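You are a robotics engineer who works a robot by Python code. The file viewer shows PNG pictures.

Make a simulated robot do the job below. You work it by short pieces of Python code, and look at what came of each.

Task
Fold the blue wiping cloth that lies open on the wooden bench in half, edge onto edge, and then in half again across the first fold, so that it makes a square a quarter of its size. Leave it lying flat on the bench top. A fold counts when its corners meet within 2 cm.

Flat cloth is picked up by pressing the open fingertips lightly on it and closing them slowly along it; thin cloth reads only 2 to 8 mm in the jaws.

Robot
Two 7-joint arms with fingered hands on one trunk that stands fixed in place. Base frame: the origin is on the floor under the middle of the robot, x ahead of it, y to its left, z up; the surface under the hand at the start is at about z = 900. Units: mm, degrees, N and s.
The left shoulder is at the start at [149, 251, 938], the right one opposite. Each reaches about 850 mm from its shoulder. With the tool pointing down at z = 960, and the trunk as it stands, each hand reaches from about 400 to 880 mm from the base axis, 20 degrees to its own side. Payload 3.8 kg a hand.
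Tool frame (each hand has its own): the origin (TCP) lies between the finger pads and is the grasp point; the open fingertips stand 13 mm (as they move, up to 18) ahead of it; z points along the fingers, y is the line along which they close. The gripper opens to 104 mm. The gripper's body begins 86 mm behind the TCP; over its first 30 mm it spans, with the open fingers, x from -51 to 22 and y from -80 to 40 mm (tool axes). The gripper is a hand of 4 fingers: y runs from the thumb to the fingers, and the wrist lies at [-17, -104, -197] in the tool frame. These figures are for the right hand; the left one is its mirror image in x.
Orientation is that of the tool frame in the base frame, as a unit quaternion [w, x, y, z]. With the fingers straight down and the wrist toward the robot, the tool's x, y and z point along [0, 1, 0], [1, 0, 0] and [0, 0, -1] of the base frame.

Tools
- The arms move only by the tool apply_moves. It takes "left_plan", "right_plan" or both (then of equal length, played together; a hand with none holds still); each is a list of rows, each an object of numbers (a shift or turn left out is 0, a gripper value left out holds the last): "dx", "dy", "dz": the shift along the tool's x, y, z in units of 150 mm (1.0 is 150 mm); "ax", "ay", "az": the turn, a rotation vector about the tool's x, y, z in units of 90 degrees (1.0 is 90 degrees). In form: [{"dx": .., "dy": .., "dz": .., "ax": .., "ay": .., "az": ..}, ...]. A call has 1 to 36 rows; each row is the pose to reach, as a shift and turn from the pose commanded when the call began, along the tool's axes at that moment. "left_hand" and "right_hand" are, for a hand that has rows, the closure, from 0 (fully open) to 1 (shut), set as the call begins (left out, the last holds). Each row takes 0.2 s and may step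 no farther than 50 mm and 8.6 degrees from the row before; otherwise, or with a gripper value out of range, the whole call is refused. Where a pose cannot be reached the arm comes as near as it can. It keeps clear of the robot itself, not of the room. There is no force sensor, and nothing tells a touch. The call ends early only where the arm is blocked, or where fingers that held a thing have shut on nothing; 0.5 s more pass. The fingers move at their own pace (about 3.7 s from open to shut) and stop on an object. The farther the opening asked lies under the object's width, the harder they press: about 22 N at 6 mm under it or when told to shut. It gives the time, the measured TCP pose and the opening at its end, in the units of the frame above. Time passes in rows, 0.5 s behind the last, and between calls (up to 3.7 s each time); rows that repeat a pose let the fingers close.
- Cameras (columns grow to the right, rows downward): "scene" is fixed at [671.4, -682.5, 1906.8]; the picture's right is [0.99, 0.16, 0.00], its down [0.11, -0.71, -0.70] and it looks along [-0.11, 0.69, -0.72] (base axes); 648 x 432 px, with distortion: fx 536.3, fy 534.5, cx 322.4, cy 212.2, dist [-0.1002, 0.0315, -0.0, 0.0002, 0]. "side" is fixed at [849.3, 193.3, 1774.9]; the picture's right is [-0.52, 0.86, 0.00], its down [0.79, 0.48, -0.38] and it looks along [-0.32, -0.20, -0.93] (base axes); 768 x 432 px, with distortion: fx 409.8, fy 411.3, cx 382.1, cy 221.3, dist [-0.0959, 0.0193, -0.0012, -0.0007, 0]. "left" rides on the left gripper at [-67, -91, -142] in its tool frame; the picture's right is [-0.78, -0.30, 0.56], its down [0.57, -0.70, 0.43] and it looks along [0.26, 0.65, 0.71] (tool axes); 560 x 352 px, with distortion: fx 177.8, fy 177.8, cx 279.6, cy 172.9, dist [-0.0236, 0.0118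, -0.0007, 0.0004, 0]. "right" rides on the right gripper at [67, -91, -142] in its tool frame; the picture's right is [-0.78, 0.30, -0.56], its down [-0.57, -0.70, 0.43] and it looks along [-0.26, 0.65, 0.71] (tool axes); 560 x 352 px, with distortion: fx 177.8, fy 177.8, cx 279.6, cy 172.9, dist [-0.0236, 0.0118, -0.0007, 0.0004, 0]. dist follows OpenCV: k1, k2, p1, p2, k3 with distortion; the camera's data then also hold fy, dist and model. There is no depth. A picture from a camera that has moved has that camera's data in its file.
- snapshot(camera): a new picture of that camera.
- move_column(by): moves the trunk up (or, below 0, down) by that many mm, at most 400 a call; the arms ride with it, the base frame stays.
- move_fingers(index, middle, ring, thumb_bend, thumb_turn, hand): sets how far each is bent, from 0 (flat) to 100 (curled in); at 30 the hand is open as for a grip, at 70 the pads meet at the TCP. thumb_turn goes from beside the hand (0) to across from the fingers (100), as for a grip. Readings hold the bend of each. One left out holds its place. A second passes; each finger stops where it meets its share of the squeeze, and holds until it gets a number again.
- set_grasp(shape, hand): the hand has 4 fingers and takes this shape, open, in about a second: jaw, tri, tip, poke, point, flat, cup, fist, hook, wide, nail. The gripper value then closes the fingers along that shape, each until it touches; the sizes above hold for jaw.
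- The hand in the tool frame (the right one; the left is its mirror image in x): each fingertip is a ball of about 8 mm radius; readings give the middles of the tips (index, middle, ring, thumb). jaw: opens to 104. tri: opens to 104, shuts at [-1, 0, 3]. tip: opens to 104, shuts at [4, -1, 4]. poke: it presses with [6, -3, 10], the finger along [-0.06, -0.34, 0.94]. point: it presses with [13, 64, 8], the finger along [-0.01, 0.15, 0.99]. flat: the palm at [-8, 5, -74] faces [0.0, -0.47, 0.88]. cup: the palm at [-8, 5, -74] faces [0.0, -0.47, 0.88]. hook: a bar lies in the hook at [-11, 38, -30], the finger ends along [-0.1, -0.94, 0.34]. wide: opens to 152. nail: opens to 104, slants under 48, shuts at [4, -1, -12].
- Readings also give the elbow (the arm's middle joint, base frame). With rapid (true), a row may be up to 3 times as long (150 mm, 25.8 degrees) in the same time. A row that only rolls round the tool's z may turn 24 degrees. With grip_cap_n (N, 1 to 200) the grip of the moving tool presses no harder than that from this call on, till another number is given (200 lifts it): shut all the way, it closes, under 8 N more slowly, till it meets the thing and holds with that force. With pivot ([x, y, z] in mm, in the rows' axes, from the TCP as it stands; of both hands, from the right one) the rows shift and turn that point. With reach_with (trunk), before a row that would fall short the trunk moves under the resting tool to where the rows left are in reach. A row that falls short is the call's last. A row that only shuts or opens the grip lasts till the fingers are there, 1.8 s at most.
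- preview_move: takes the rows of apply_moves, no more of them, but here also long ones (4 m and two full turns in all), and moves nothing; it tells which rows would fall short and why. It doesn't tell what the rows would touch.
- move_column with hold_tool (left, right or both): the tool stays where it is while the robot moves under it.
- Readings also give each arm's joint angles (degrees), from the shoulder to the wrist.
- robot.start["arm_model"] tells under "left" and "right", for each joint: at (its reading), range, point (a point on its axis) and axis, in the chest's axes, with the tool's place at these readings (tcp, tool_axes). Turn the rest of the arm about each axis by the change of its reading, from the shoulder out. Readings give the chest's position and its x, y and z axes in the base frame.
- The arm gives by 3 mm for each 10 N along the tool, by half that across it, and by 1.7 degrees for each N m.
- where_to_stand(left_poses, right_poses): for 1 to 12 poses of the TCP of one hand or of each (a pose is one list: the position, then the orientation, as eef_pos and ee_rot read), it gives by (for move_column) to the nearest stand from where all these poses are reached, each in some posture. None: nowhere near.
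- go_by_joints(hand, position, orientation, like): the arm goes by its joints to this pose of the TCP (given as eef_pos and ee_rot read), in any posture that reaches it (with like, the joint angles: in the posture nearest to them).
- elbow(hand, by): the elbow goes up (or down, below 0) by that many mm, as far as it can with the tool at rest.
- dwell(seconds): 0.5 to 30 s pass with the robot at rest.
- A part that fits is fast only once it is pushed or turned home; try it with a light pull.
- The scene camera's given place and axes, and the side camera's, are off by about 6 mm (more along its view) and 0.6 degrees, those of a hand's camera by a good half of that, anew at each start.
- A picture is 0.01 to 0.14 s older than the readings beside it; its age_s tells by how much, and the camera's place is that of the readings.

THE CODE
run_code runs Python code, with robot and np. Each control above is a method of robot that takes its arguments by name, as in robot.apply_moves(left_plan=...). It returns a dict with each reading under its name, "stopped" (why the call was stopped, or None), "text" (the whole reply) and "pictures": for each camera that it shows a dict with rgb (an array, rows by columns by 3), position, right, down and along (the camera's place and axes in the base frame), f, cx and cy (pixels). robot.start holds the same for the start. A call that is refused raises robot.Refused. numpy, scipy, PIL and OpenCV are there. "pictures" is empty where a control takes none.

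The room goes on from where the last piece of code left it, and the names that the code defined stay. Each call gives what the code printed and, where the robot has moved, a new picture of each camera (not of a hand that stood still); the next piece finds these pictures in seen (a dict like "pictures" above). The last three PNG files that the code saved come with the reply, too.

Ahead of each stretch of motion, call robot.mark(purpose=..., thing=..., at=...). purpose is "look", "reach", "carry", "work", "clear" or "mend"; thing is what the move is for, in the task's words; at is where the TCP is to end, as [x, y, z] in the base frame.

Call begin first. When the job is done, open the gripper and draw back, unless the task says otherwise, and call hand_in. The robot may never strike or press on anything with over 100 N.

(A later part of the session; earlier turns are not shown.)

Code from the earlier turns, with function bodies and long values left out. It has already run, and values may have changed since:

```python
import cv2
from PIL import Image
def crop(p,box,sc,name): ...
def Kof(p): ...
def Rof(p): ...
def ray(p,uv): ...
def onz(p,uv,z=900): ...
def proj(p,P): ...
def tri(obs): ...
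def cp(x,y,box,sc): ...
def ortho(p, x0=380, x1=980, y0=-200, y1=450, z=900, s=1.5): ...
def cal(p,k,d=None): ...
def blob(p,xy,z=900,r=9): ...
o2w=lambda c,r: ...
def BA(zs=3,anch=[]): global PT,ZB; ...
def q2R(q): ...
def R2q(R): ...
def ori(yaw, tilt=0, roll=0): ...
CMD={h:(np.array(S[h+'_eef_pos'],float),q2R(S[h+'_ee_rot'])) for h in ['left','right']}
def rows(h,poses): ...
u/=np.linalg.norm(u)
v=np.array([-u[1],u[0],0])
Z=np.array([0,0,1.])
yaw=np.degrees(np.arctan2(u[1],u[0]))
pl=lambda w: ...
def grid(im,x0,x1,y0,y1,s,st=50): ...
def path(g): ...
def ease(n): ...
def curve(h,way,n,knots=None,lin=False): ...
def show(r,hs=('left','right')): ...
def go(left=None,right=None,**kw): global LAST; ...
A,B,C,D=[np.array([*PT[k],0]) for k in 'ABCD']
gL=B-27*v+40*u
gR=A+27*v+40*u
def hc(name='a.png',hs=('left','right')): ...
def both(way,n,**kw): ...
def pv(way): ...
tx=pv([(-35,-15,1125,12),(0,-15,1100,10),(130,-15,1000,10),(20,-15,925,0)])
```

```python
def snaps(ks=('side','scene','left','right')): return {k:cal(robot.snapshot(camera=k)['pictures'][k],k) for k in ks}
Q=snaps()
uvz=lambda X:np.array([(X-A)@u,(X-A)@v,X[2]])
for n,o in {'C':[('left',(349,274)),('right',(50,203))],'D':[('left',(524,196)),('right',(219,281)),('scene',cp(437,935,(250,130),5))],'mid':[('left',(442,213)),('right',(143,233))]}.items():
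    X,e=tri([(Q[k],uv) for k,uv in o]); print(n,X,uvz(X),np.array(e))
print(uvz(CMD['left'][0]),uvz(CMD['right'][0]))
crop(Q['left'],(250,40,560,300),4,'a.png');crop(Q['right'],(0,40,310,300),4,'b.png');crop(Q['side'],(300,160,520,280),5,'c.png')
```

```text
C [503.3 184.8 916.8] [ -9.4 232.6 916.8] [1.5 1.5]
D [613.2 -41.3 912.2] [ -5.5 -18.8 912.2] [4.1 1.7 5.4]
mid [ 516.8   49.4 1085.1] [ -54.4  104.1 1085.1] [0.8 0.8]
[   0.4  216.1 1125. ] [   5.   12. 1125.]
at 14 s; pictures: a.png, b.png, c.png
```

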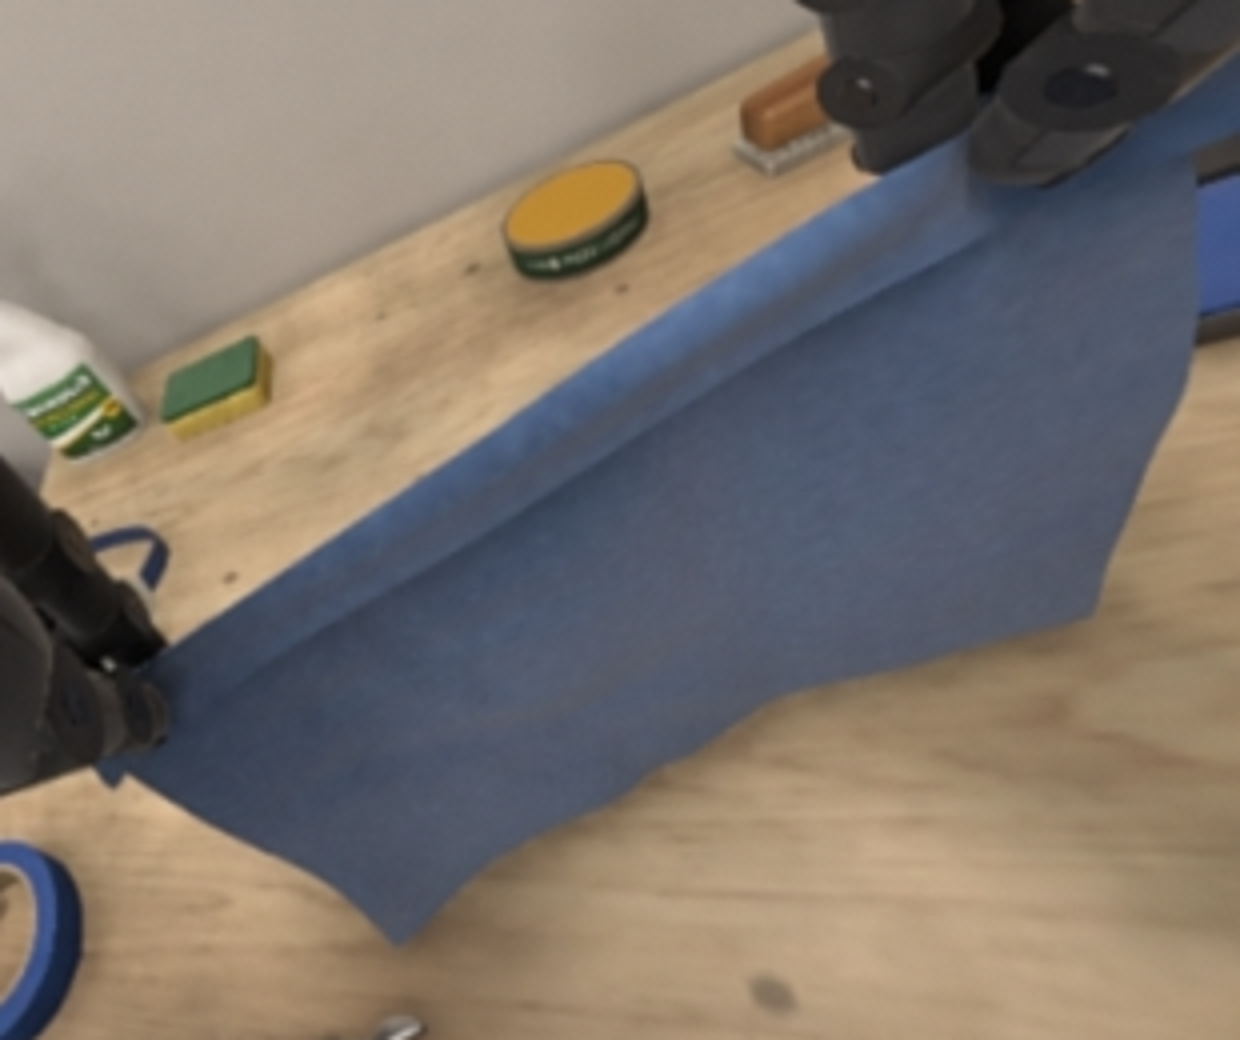

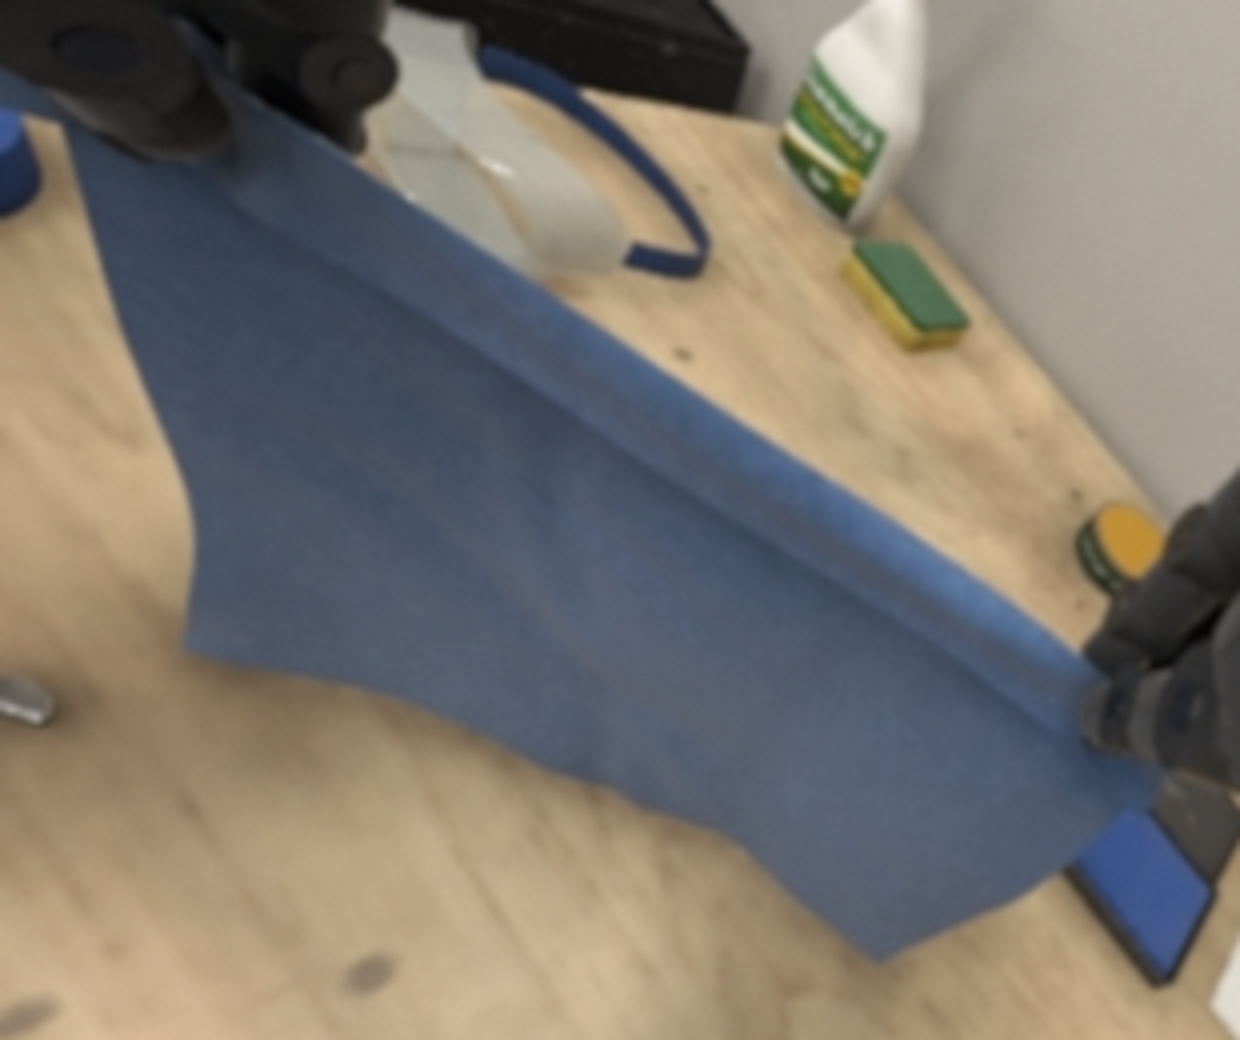

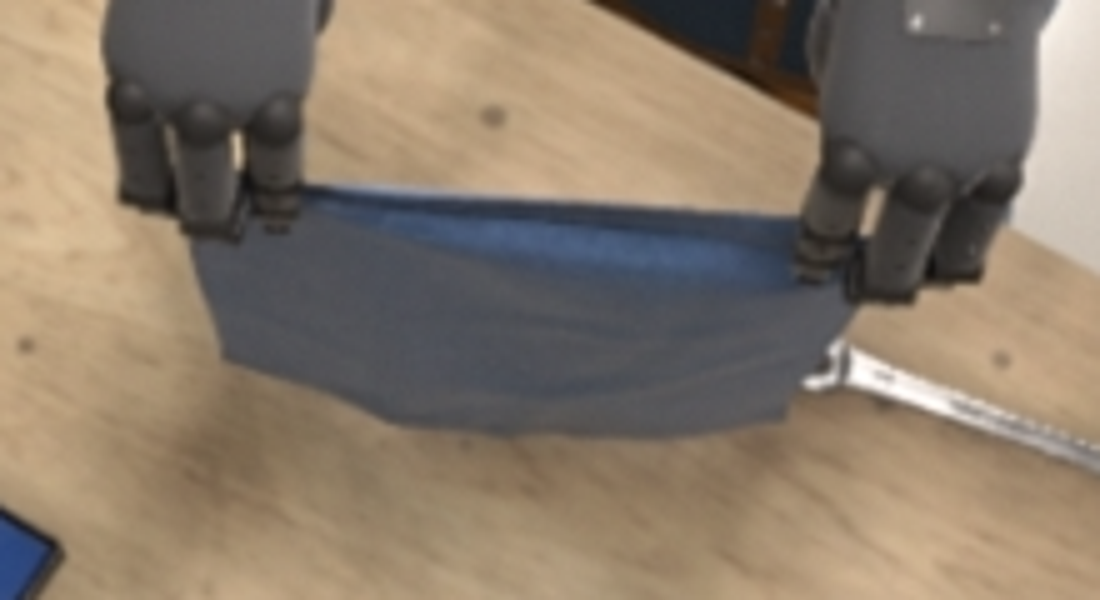

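```python
X,e=tri([(Q['left'],cp(775,700,(250,40),4)),(Q['right'],cp(735,838,(0,40),4)),(Q['side'],cp(395,425,(300,160),5))]); print(uvz(X),np.array(e))
X,e=tri([(Q['left'],cp(400,946,(250,40),4)),(Q['right'],cp(185,648,(0,40),4)),(Q['side'],cp(785,422,(300,160),5))]); print(uvz(X),np.array(e))
X,e=tri([(Q['left'],cp(1095,615,(250,40),4)),(Q['right'],cp(880,964,(0,40),4)),(Q['side'],cp(222,358,(300,160),5))]); print(uvz(X),np.array(e))
print(pv([(0,-15,1120,12),(45,-15,1090,10),(150,-15,990,10),(20,-15,925,0)]))
```

```text
[ 11.6  61.2 912.4] [0.4 1.1 0.9]
[-10.4 235.6 914.6] [1.6 1.5 0.4]
[ -8.4 -18.1 918.4] [0.8 1.4 0.6]
every row is in reach
left fingertips at the last pose, as now bent (base frame): [[575.0, 193.0, 922.0], [568.0, 210.0, 923.0], [557.0, 225.0, 926.0], [560.0, 195.0, 923.0]]
right fingertips at the last pose, as now bent (base frame): [[658.0, 22.0, 922.0], [665.0, 6.0, 921.0], [670.0, -12.0, 926.0], [648.0, 10.0, 922.0]]
at 14 s; pictures: scene, side
```

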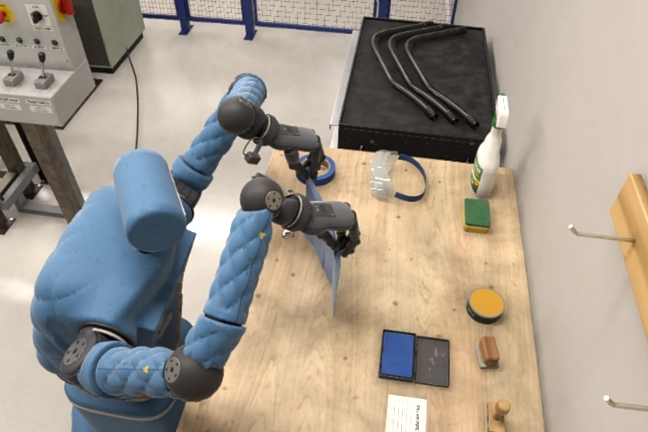

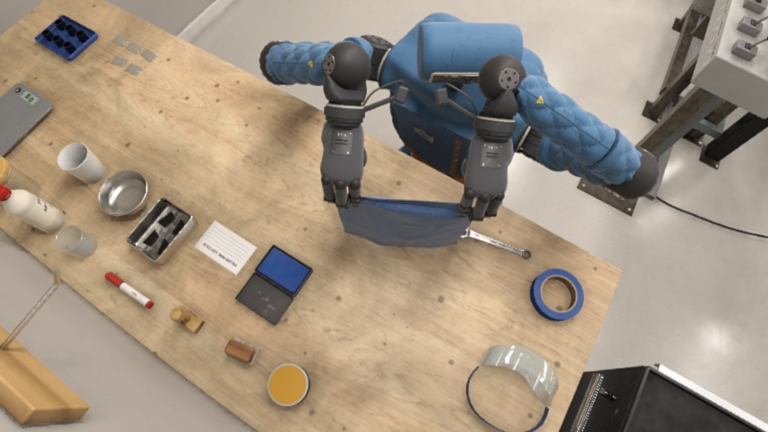

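```python
robot.mark(purpose='work',thing='blue wiping cloth, first fold',at=list(map(float,gL+140*u-15*v+990*Z)))
r=both([(-12,-15,1110,12),(30,-15,1088,12),(140,-15,990,12)],13)
def ortho_uv(p,u0=-60,u1=260,v0=-80,v1=300,z=902,s=2.5,gr=True):
    us=u1-np.arange(int((u1-u0)*s))/s; vs=v1-np.arange(int((v1-v0)*s))/s
    U,V=np.meshgrid(us,vs,indexing='ij')
    Pw=A+U.reshape(-1,1)*u+V.reshape(-1,1)*v+z*Z
    Xc=(Pw-p['position'])@Rof(p).T
    a=Xc[:,0]/Xc[:,2];b=Xc[:,1]/Xc[:,2];r2=a*a+b*b
    k1,k2,p1,p2,k3=p['dist']; g=1+k1*r2+k2*r2*r2
    uu=(a*g+2*p1*a*b+p2*(r2+2*a*a))*p['f']+p['cx']; vv=(b*g+p1*(r2+2*b*b)+2*p2*a*b)*p['fy']+p['cy']
    uu[Xc[:,2]<1]=-10
    im=cv2.remap(p['rgb'],np.clip(uu,-10,2000).reshape(U.shape).astype('f'),np.clip(vv,-10,2000).reshape(U.shape).astype('f'),cv2.INTER_CUBIC)
    return grid(im,u0,u1,v0,v1,s) if gr else im
def quad(Q,name='a.png',**kw):
    ims=[ortho_uv(Q[k],**kw) for k in Q]
    if len(ims)==3: ims.append(ims[0]*0)
    Image.fromarray(np.vstack([np.hstack(ims[:2]),np.hstack(ims[2:])]) if len(ims)==4 else np.hstack(ims)).save(name)
Q=snaps(); quad(Q,s=2)
```

```text
stopped None t 17.9 chest [135.7, 1.3, 943.8]
left [677.3 249.5 992.7] err [-0.4  1.4  2.7] rot err [-0.1  0.1  0.1] w 0.0 bend [68.0, 71.0, 72.0, 70.0, 100.0]
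  tips [[-7.1, 5.2, 5.2], [10.8, 4.3, 3.2], [29.4, 1.0, 0.8], [0.8, -8.8, 4.3]] z [988.7 990.5 992.2 986.7] 
  joints [144.7, 40.6, -95.2, 98.5, 69.4, -94.8, 76.9] elbow [368.6, 439.1, 1086.6]
right [764.9  64.6 991. ] err [-3.3 -0.5  1. ] rot err [-0.1  0.1 -0.1] w 0.0 bend [70.0, 71.0, 72.0, 70.0, 100.0]
  tips [[7.0, 3.5, 4.1], [-10.9, 3.8, 4.7], [-28.6, 0.6, 0.3], [0.5, -10.9, 4.4]] z [987.7 987.2 990.8 984.4] 
  joints [129.7, -0.6, -77.5, 49.9, 74.2, -67.8, 29.2] elbow [453.7, -219.2, 1051.8]
at 18 s; pictures: scene, right, left, side, a.png
```

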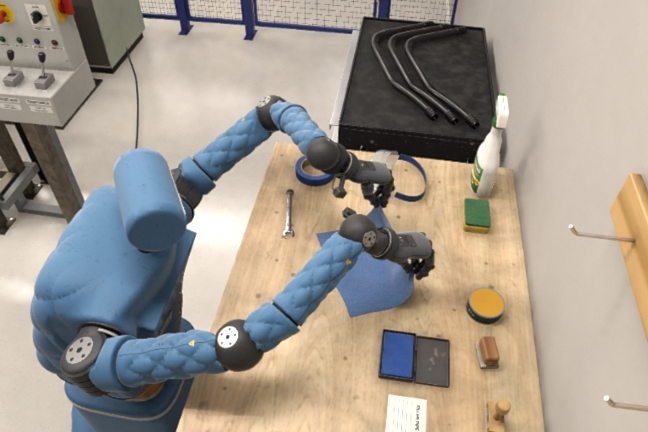

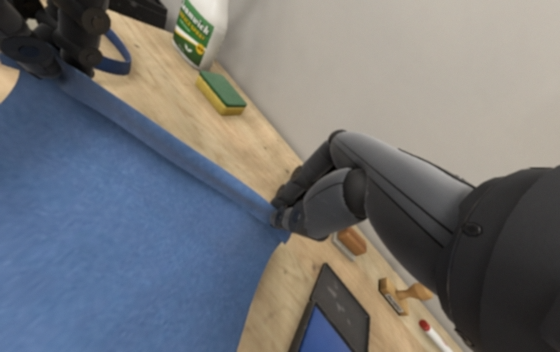

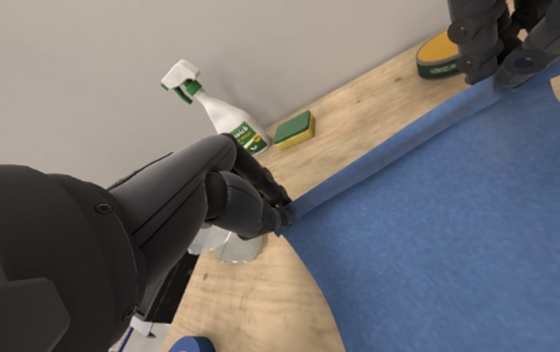

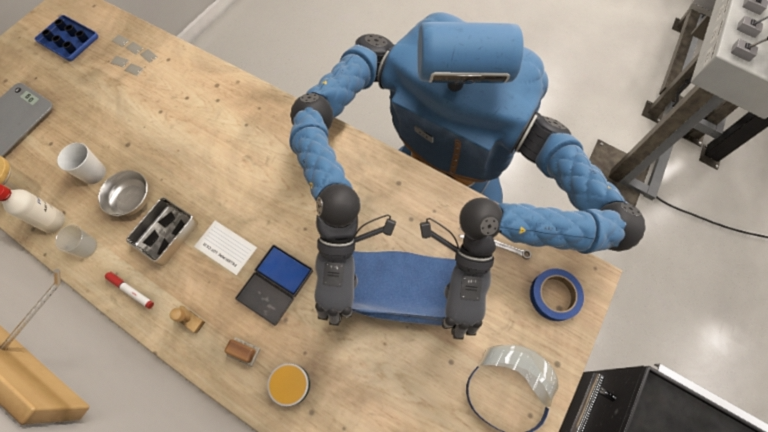

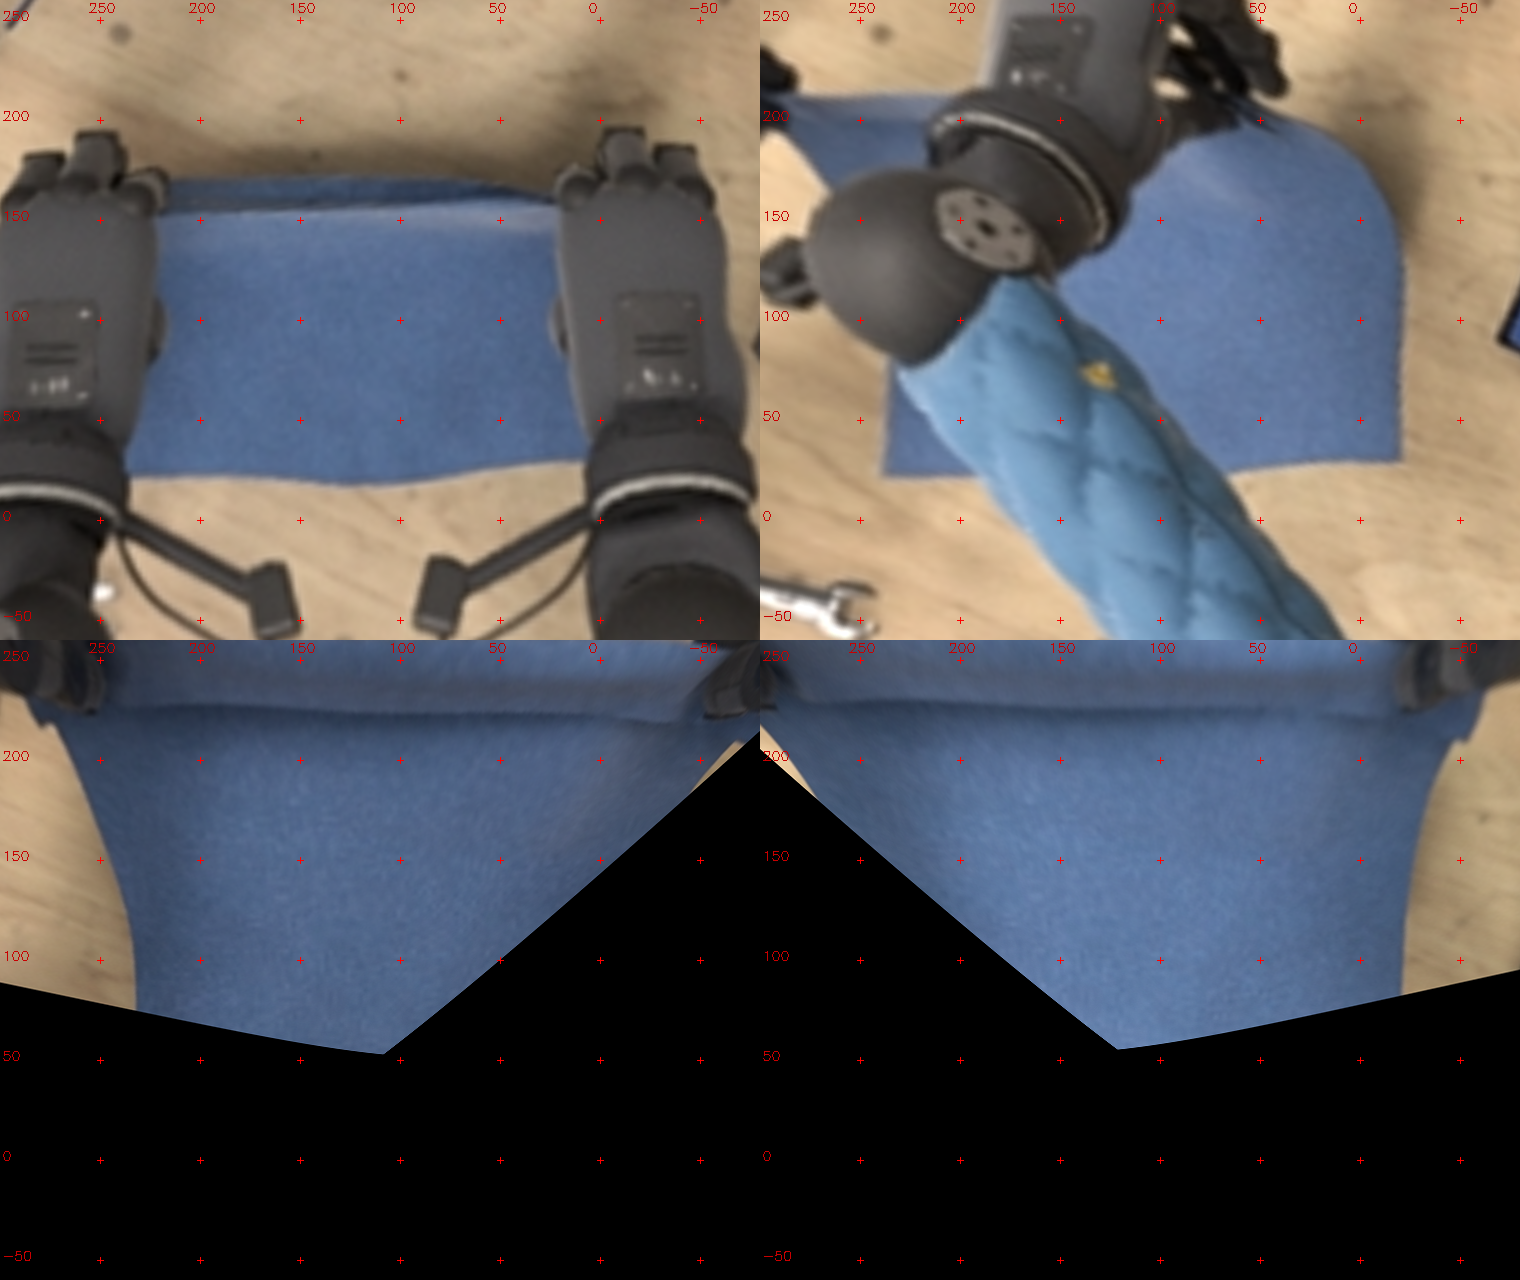

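```python
robot.mark(purpose='work',thing='blue wiping cloth, first fold',at=list(map(float,gL+5*u-20.5*v+915*Z)))
r=both([(70,-19,972,7),(7,-20.5,930,1)],12)
Q=snaps(); quad(Q,s=2); hc('b.png')
```

```text
stopped None t 21.4 chest [135.5, 1.0, 943.6]
left [558.6 185.9 932.4] err [-0.9 -0.9  2.4] rot err [-0.1 -0.1 -0.1] w 0.0 bend [68.0, 71.0, 72.0, 70.0, 100.0]
  tips [[-6.9, 4.6, 4.8], [10.8, 4.3, 3.2], [29.4, 1.0, 0.8], [0.8, -8.8, 4.3]] z [927.7 929.3 931.6 927.9] 
  joints [143.8, 41.0, -91.1, 118.8, 84.1, -103.4, 97.9] elbow [366.8, 441.3, 1082.4]
right [648.1   2.7 930.8] err [-1.9 -1.1  0.8] rot err [-0.2  0.1 -0.1] w 0.0 bend [70.0, 71.0, 72.0, 70.0, 100.0]
  tips [[7.0, 3.5, 4.1], [-10.9, 3.8, 4.7], [-28.6, 0.6, 0.3], [0.5, -10.9, 4.4]] z [926.8 926.2 930.5 926.2] 
  joints [126.7, 18.1, -77.9, 88.8, 77.3, -80.9, 47.6] elbow [452.1, -323.4, 1031.3]
at 22 s; pictures: scene, right, left, side, a.png, b.png
```

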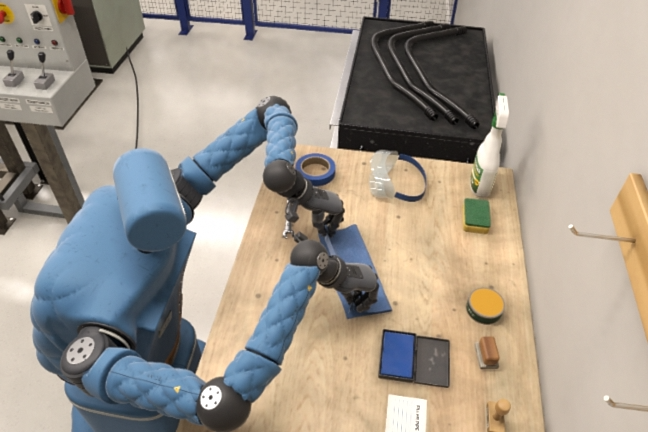

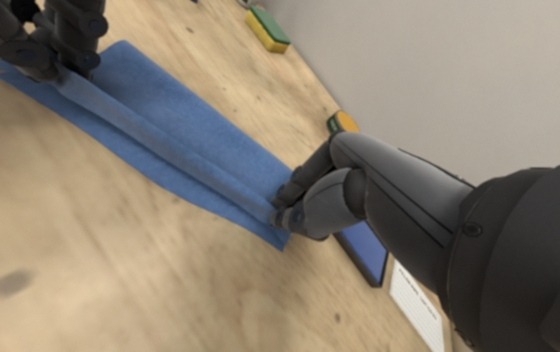

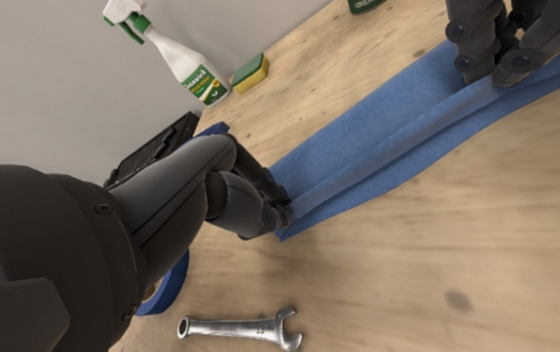

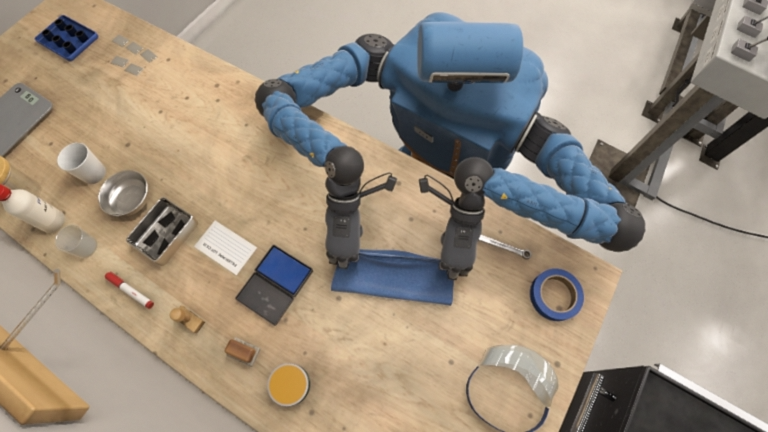

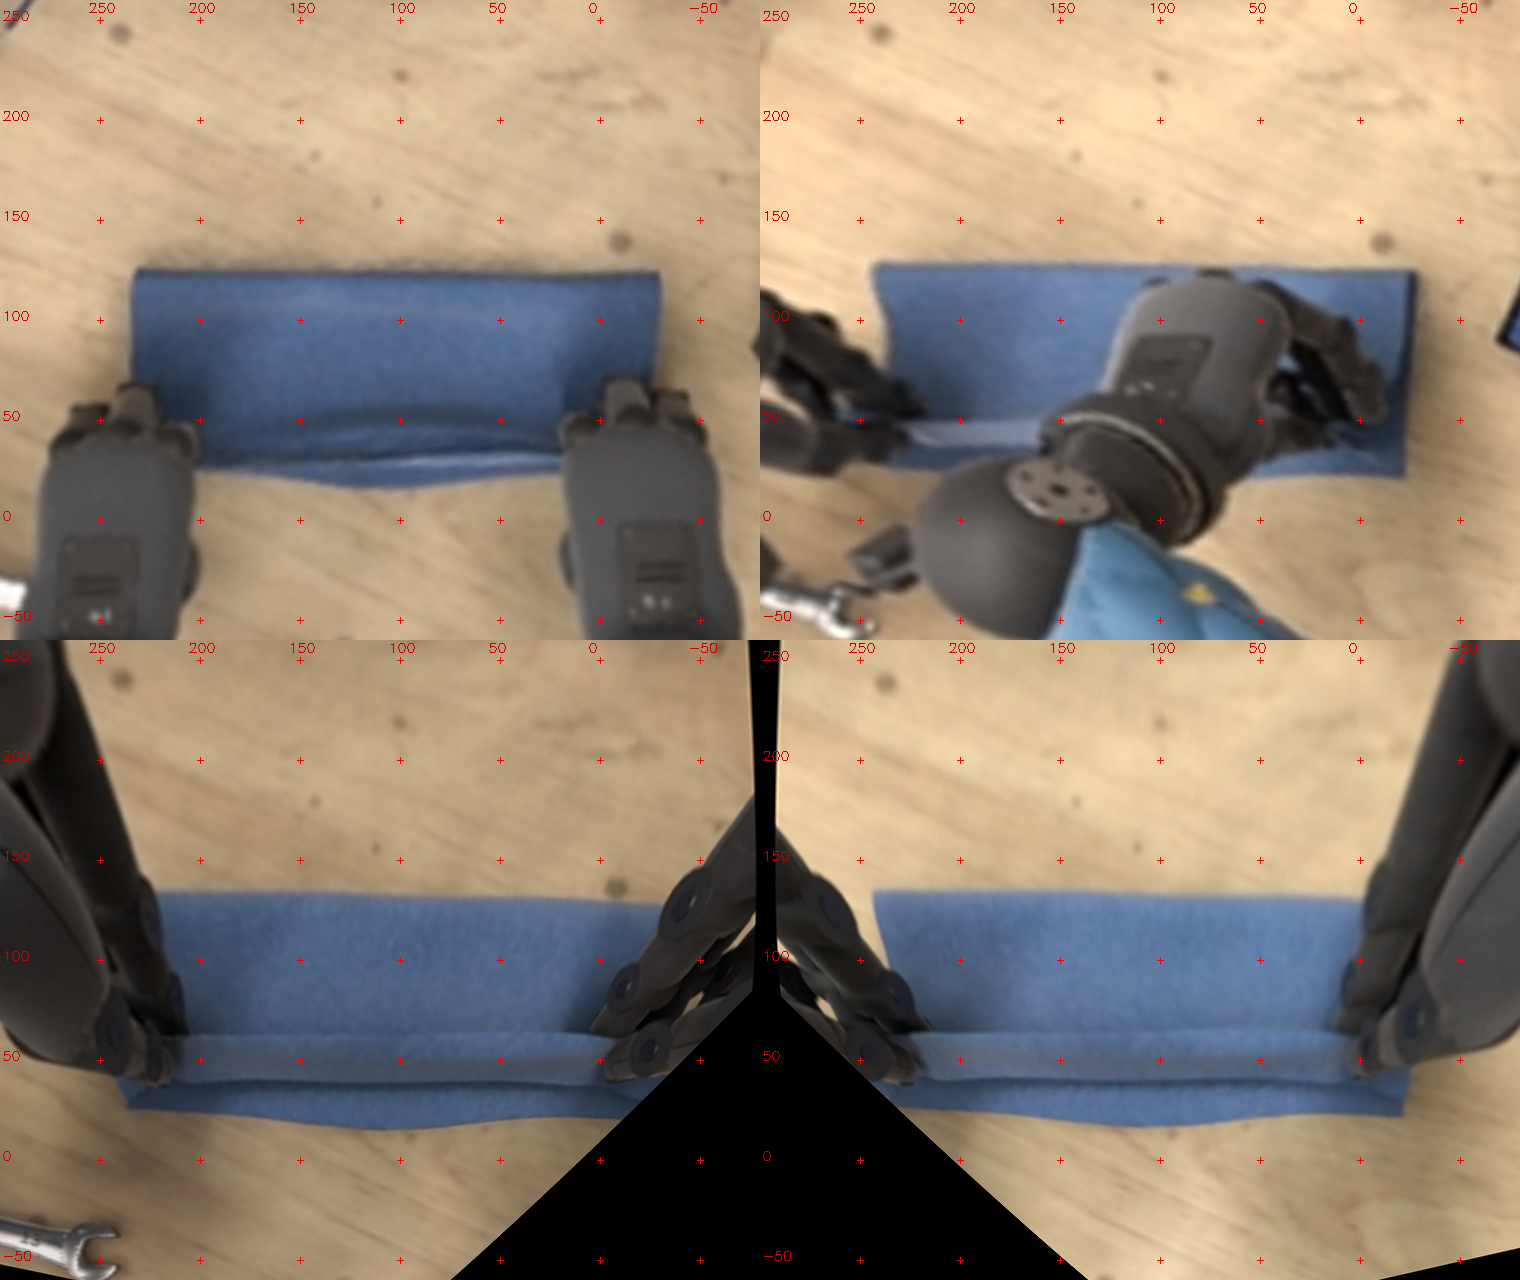

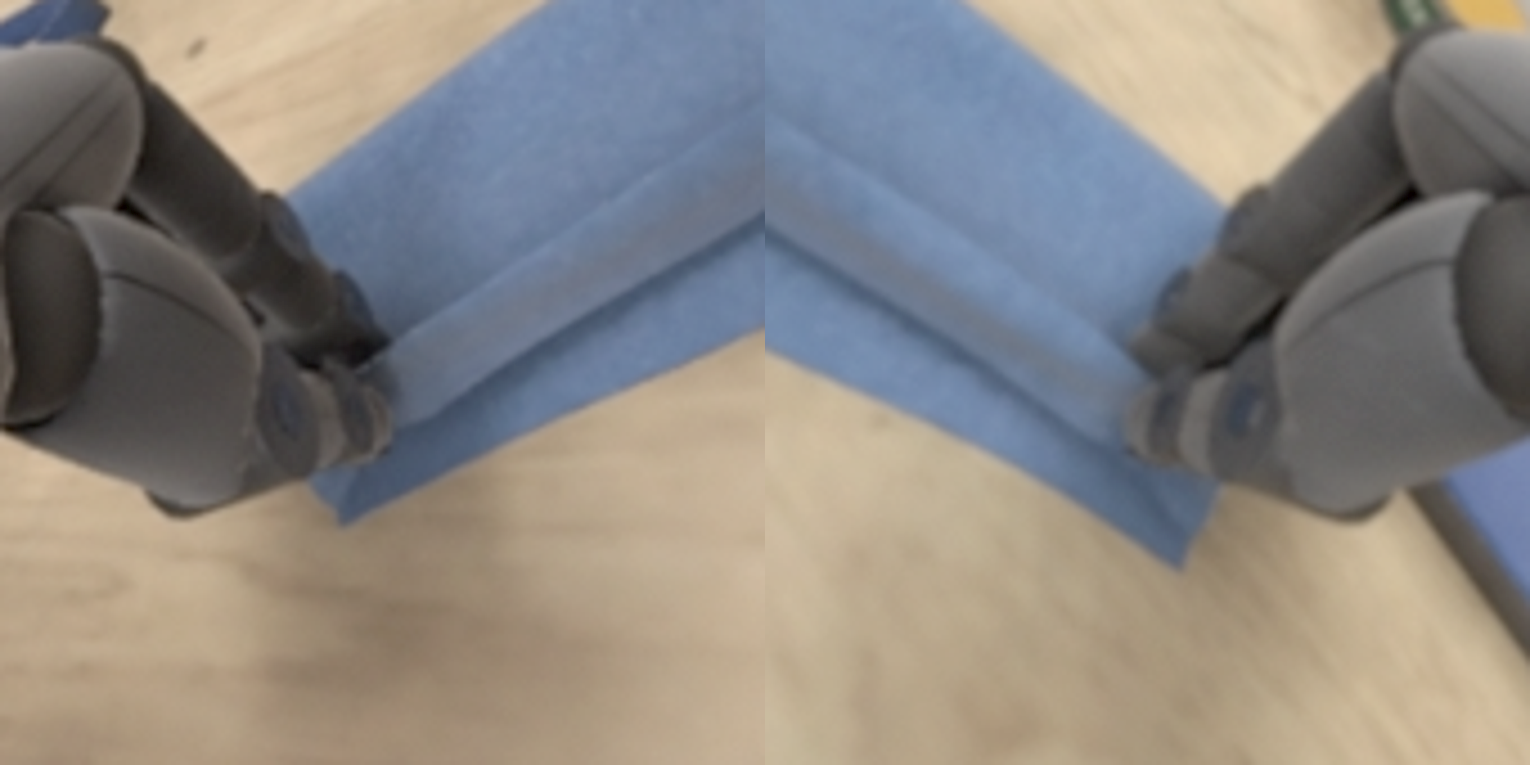

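```python
W=lambda a,b,z: A+a*u+b*v+z*Z
for h,uv in [('left',(271.7,239.7)),('right',(291.2,242.8))]:
    zc=LAST[h+'_eef_pos'][2]-12.5
    print(h,uvz(onz(Q[h],uv,zc))-uvz(CMD[h][0]),uvz(CMD[h][0]))
print(uvz(onz(Q['left'],cp(342,528,(205,125),4.5),902)),uvz(onz(Q['right'],cp(1183-765,572,(190,125),4.5),902)))
r=go(curve('left',[(W(42,211,910.5),ori(yaw,1))],5),curve('right',[(W(42,6.5,911),ori(yaw,1))],5))
Q=snaps(); quad(Q,s=2.4,u0=-20,u1=180); hc('b.png')
```

```text
left [-18.1  24.9 -10.1] [ 42.4 210.6 930. ]
right [-19.1 -25.6 -11.7] [ 47.    6.5 930. ]
[ 25.3 236.1 902. ] [ 22.  -21.8 902. ]
stopped None t 22.7 chest [136.2, 0.6, 943.3]
left [558.7 186.7 915.1] err [-0.3 -0.3  4.6] rot err [-0.1 -0.2 -0.4] w 0.0 bend [68.0, 71.0, 72.0, 70.0, 100.0]
  tips [[-6.9, 4.6, 4.8], [10.8, 4.3, 3.2], [29.4, 1.0, 0.8], [0.8, -8.8, 4.3]] z [910.4 911.9 914.2 910.6] 
  joints [143.2, 41.6, -93.0, 120.8, 82.8, -101.8, 99.6] elbow [367.8, 441.9, 1078.2]
right [645.4   2.4 913.5] err [-0.1  0.7  2.5] rot err [-0.5  0.3 -0.1] w 0.0 bend [70.0, 71.0, 72.0, 70.0, 100.0]
  tips [[7.0, 3.5, 4.1], [-10.9, 3.8, 4.7], [-28.6, 0.6, 0.3], [0.5, -10.9, 4.4]] z [909.5 908.9 913.1 908.8] 
  joints [125.2, 19.4, -78.4, 92.0, 75.6, -80.2, 49.4] elbow [450.0, -330.3, 1024.5]
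at 23 s; pictures: scene, right, left, side, a.png, b.png
```

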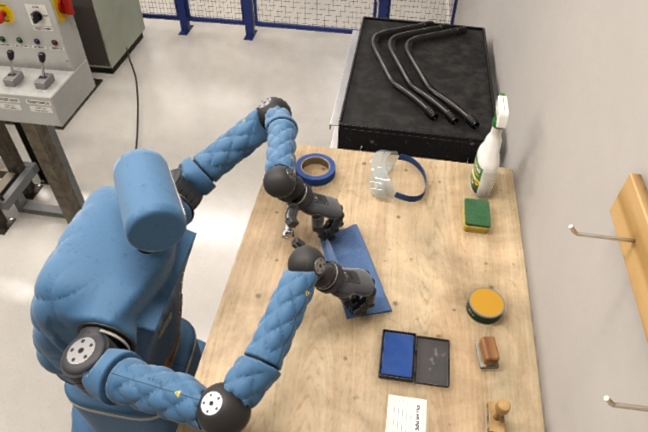

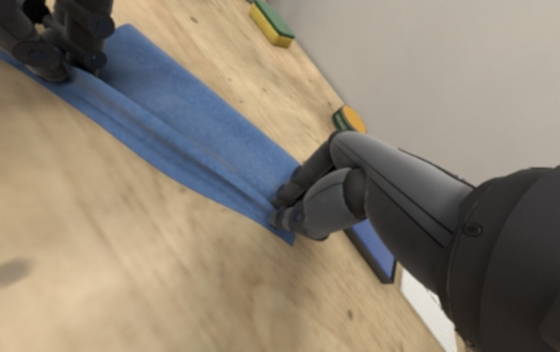

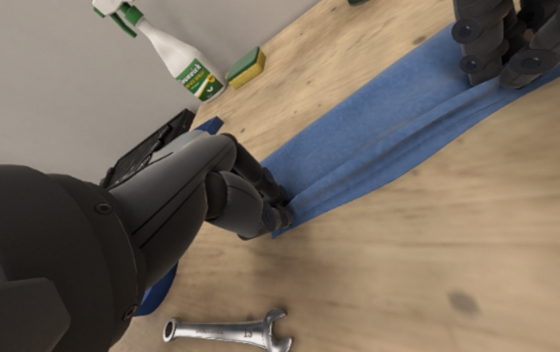

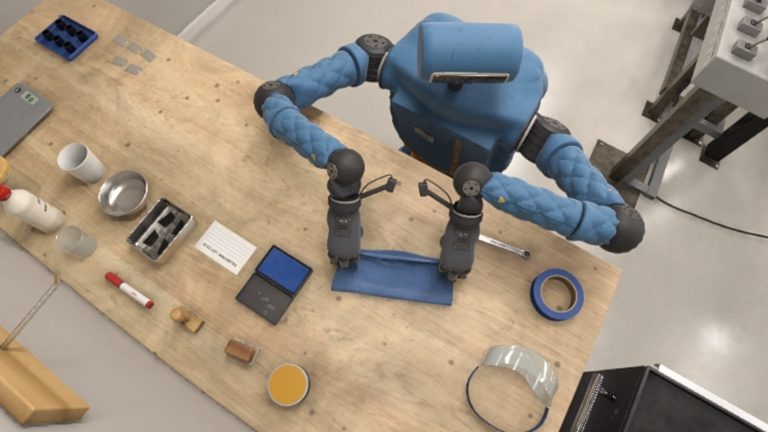

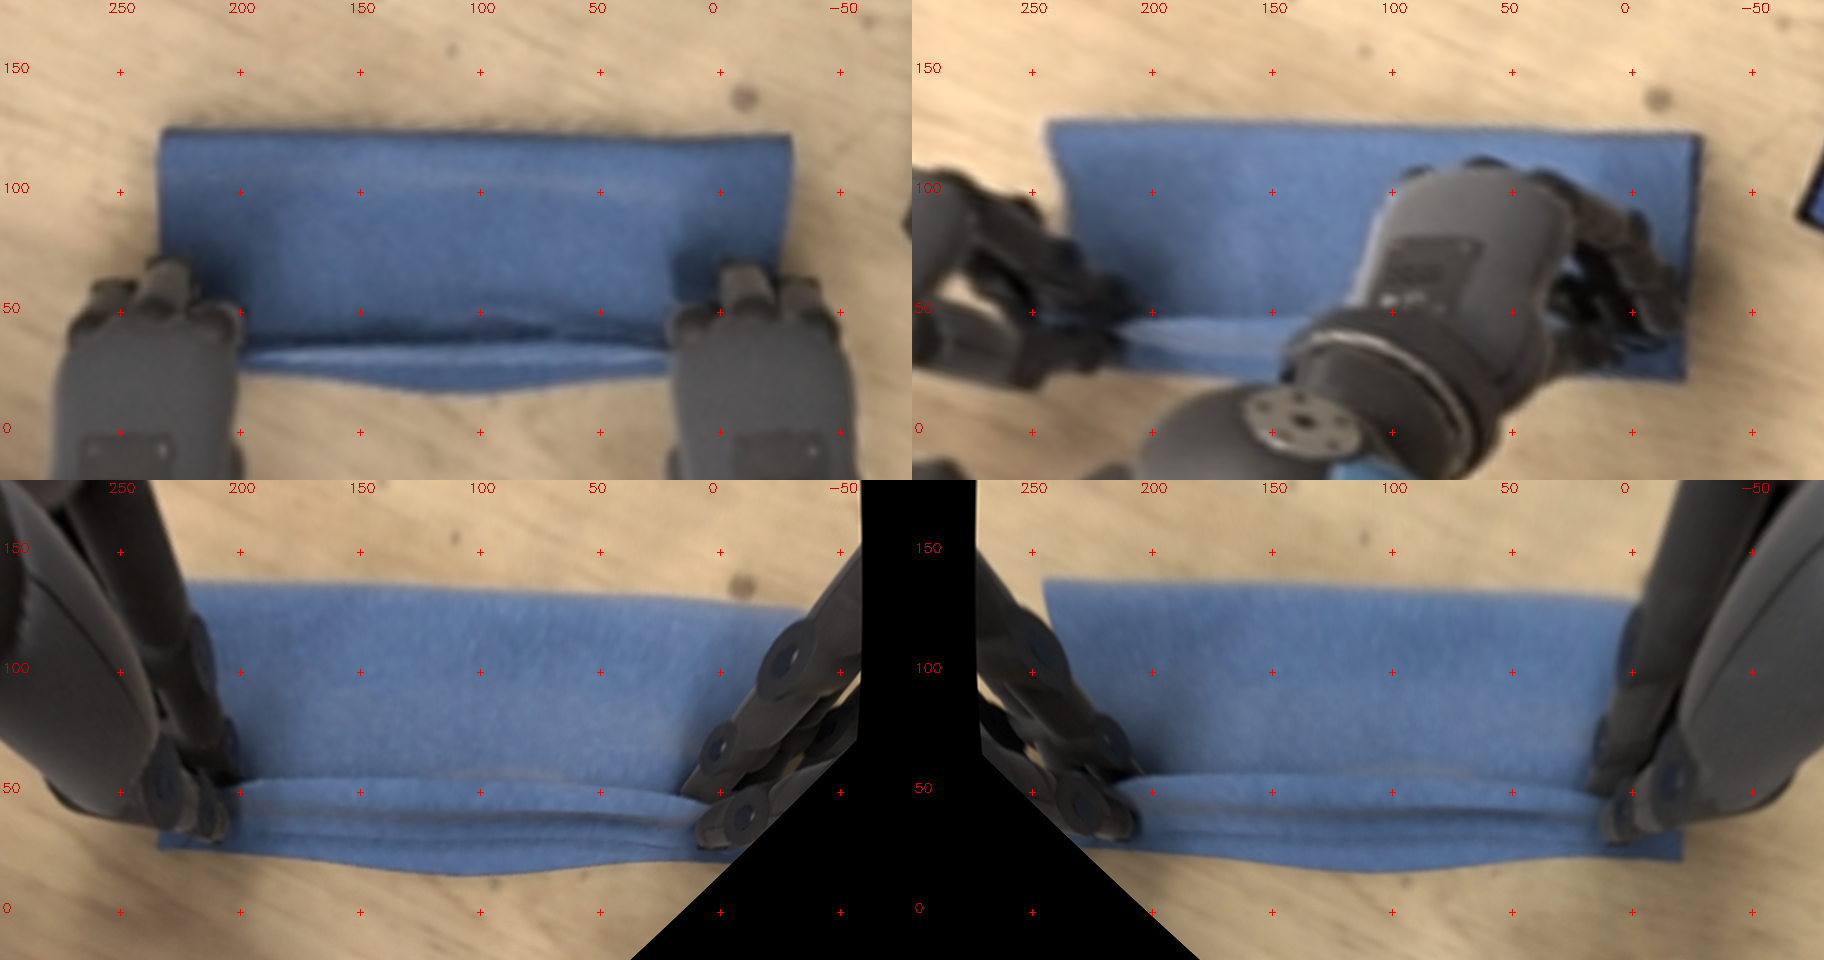

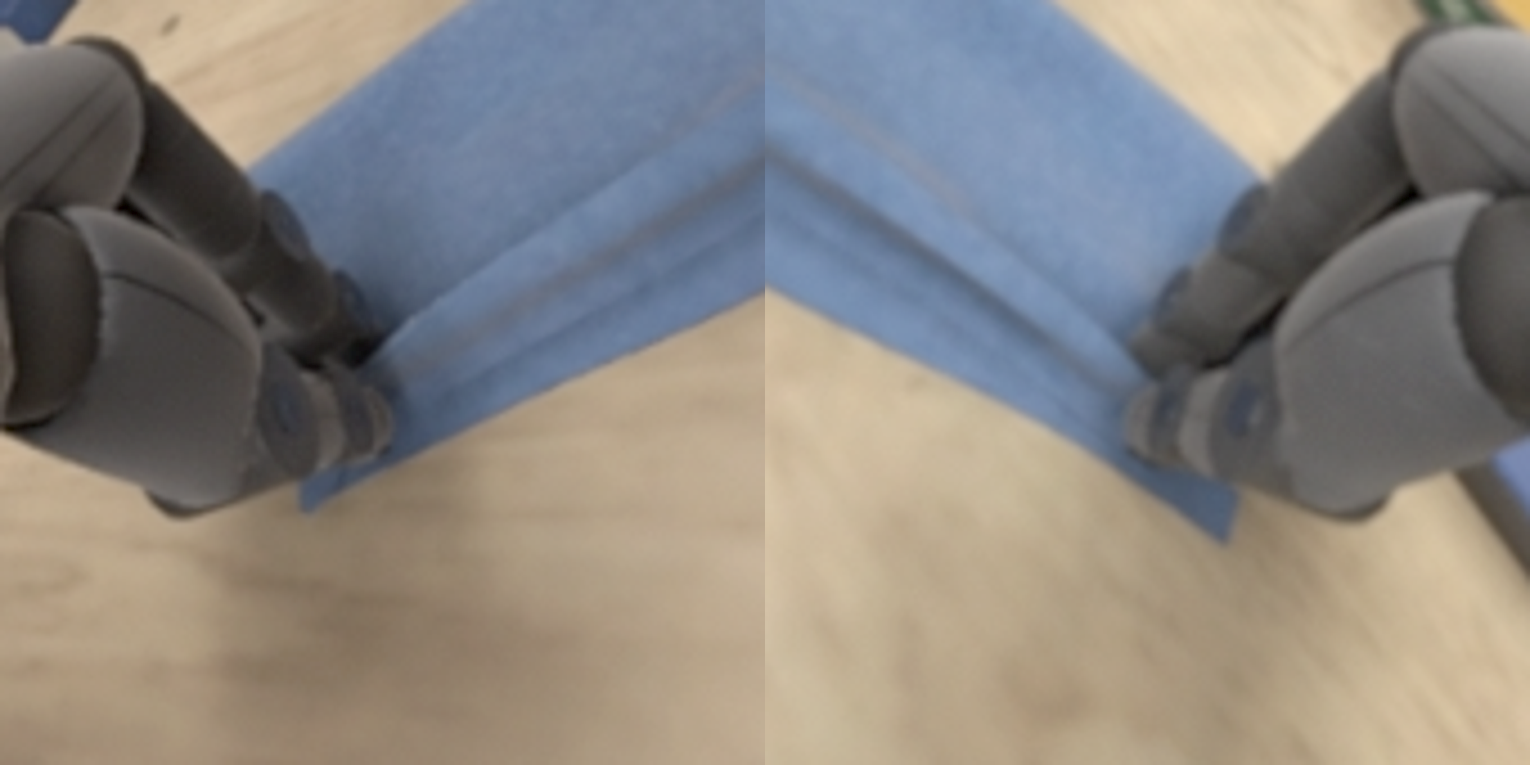

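```python
robot.mark(purpose='work',thing='blue wiping cloth, spread the first fold flat',at=list(map(float,W(66,211,912))))
r=go(curve('left',[(W(53,211,910.5),ori(yaw,1))],4,lin=True),curve('right',[(W(51.5,6.5,910.5),ori(yaw,1))],4,lin=True),left_hand=.77,right_hand=.77)
Q=snaps(); quad(Q,s=2.4,u0=-20,u1=180); hc('b.png')
```

```text
stopped None t 24.1 chest [136.4, 0.6, 943.2]
left [568.5 191.8 913.9] err [-0.4  0.1  3.4] rot err [ 0.  -0.  -0.4] w 26.6 bend [60.0, 59.0, 61.0, 60.0, 100.0]
  tips [[-9.8, 19.3, 4.3], [11.2, 21.9, 3.3], [31.0, 20.0, 0.2], [0.0, -21.0, 2.3]] z [909.9 911.  914.  911.2] 
  joints [142.6, 42.0, -93.4, 119.3, 81.7, -101.2, 97.8] elbow [370.0, 445.1, 1077.1]
right [652.4   5.7 912.8] err [-1.7 -0.   2.3] rot err [-0.2  0.2 -0.1] w 23.6 bend [63.0, 62.0, 63.0, 63.0, 100.0]
  tips [[8.6, 18.2, 2.9], [-10.9, 19.2, 3.1], [-31.6, 18.2, 0.8], [1.1, -10.5, 0.4]] z [910.3 910.1 912.3 912.2] 
  joints [125.8, 18.2, -79.8, 89.4, 76.3, -78.9, 48.3] elbow [452.4, -325.7, 1030.3]
at 25 s; pictures: scene, right, left, side, a.png, b.png
```

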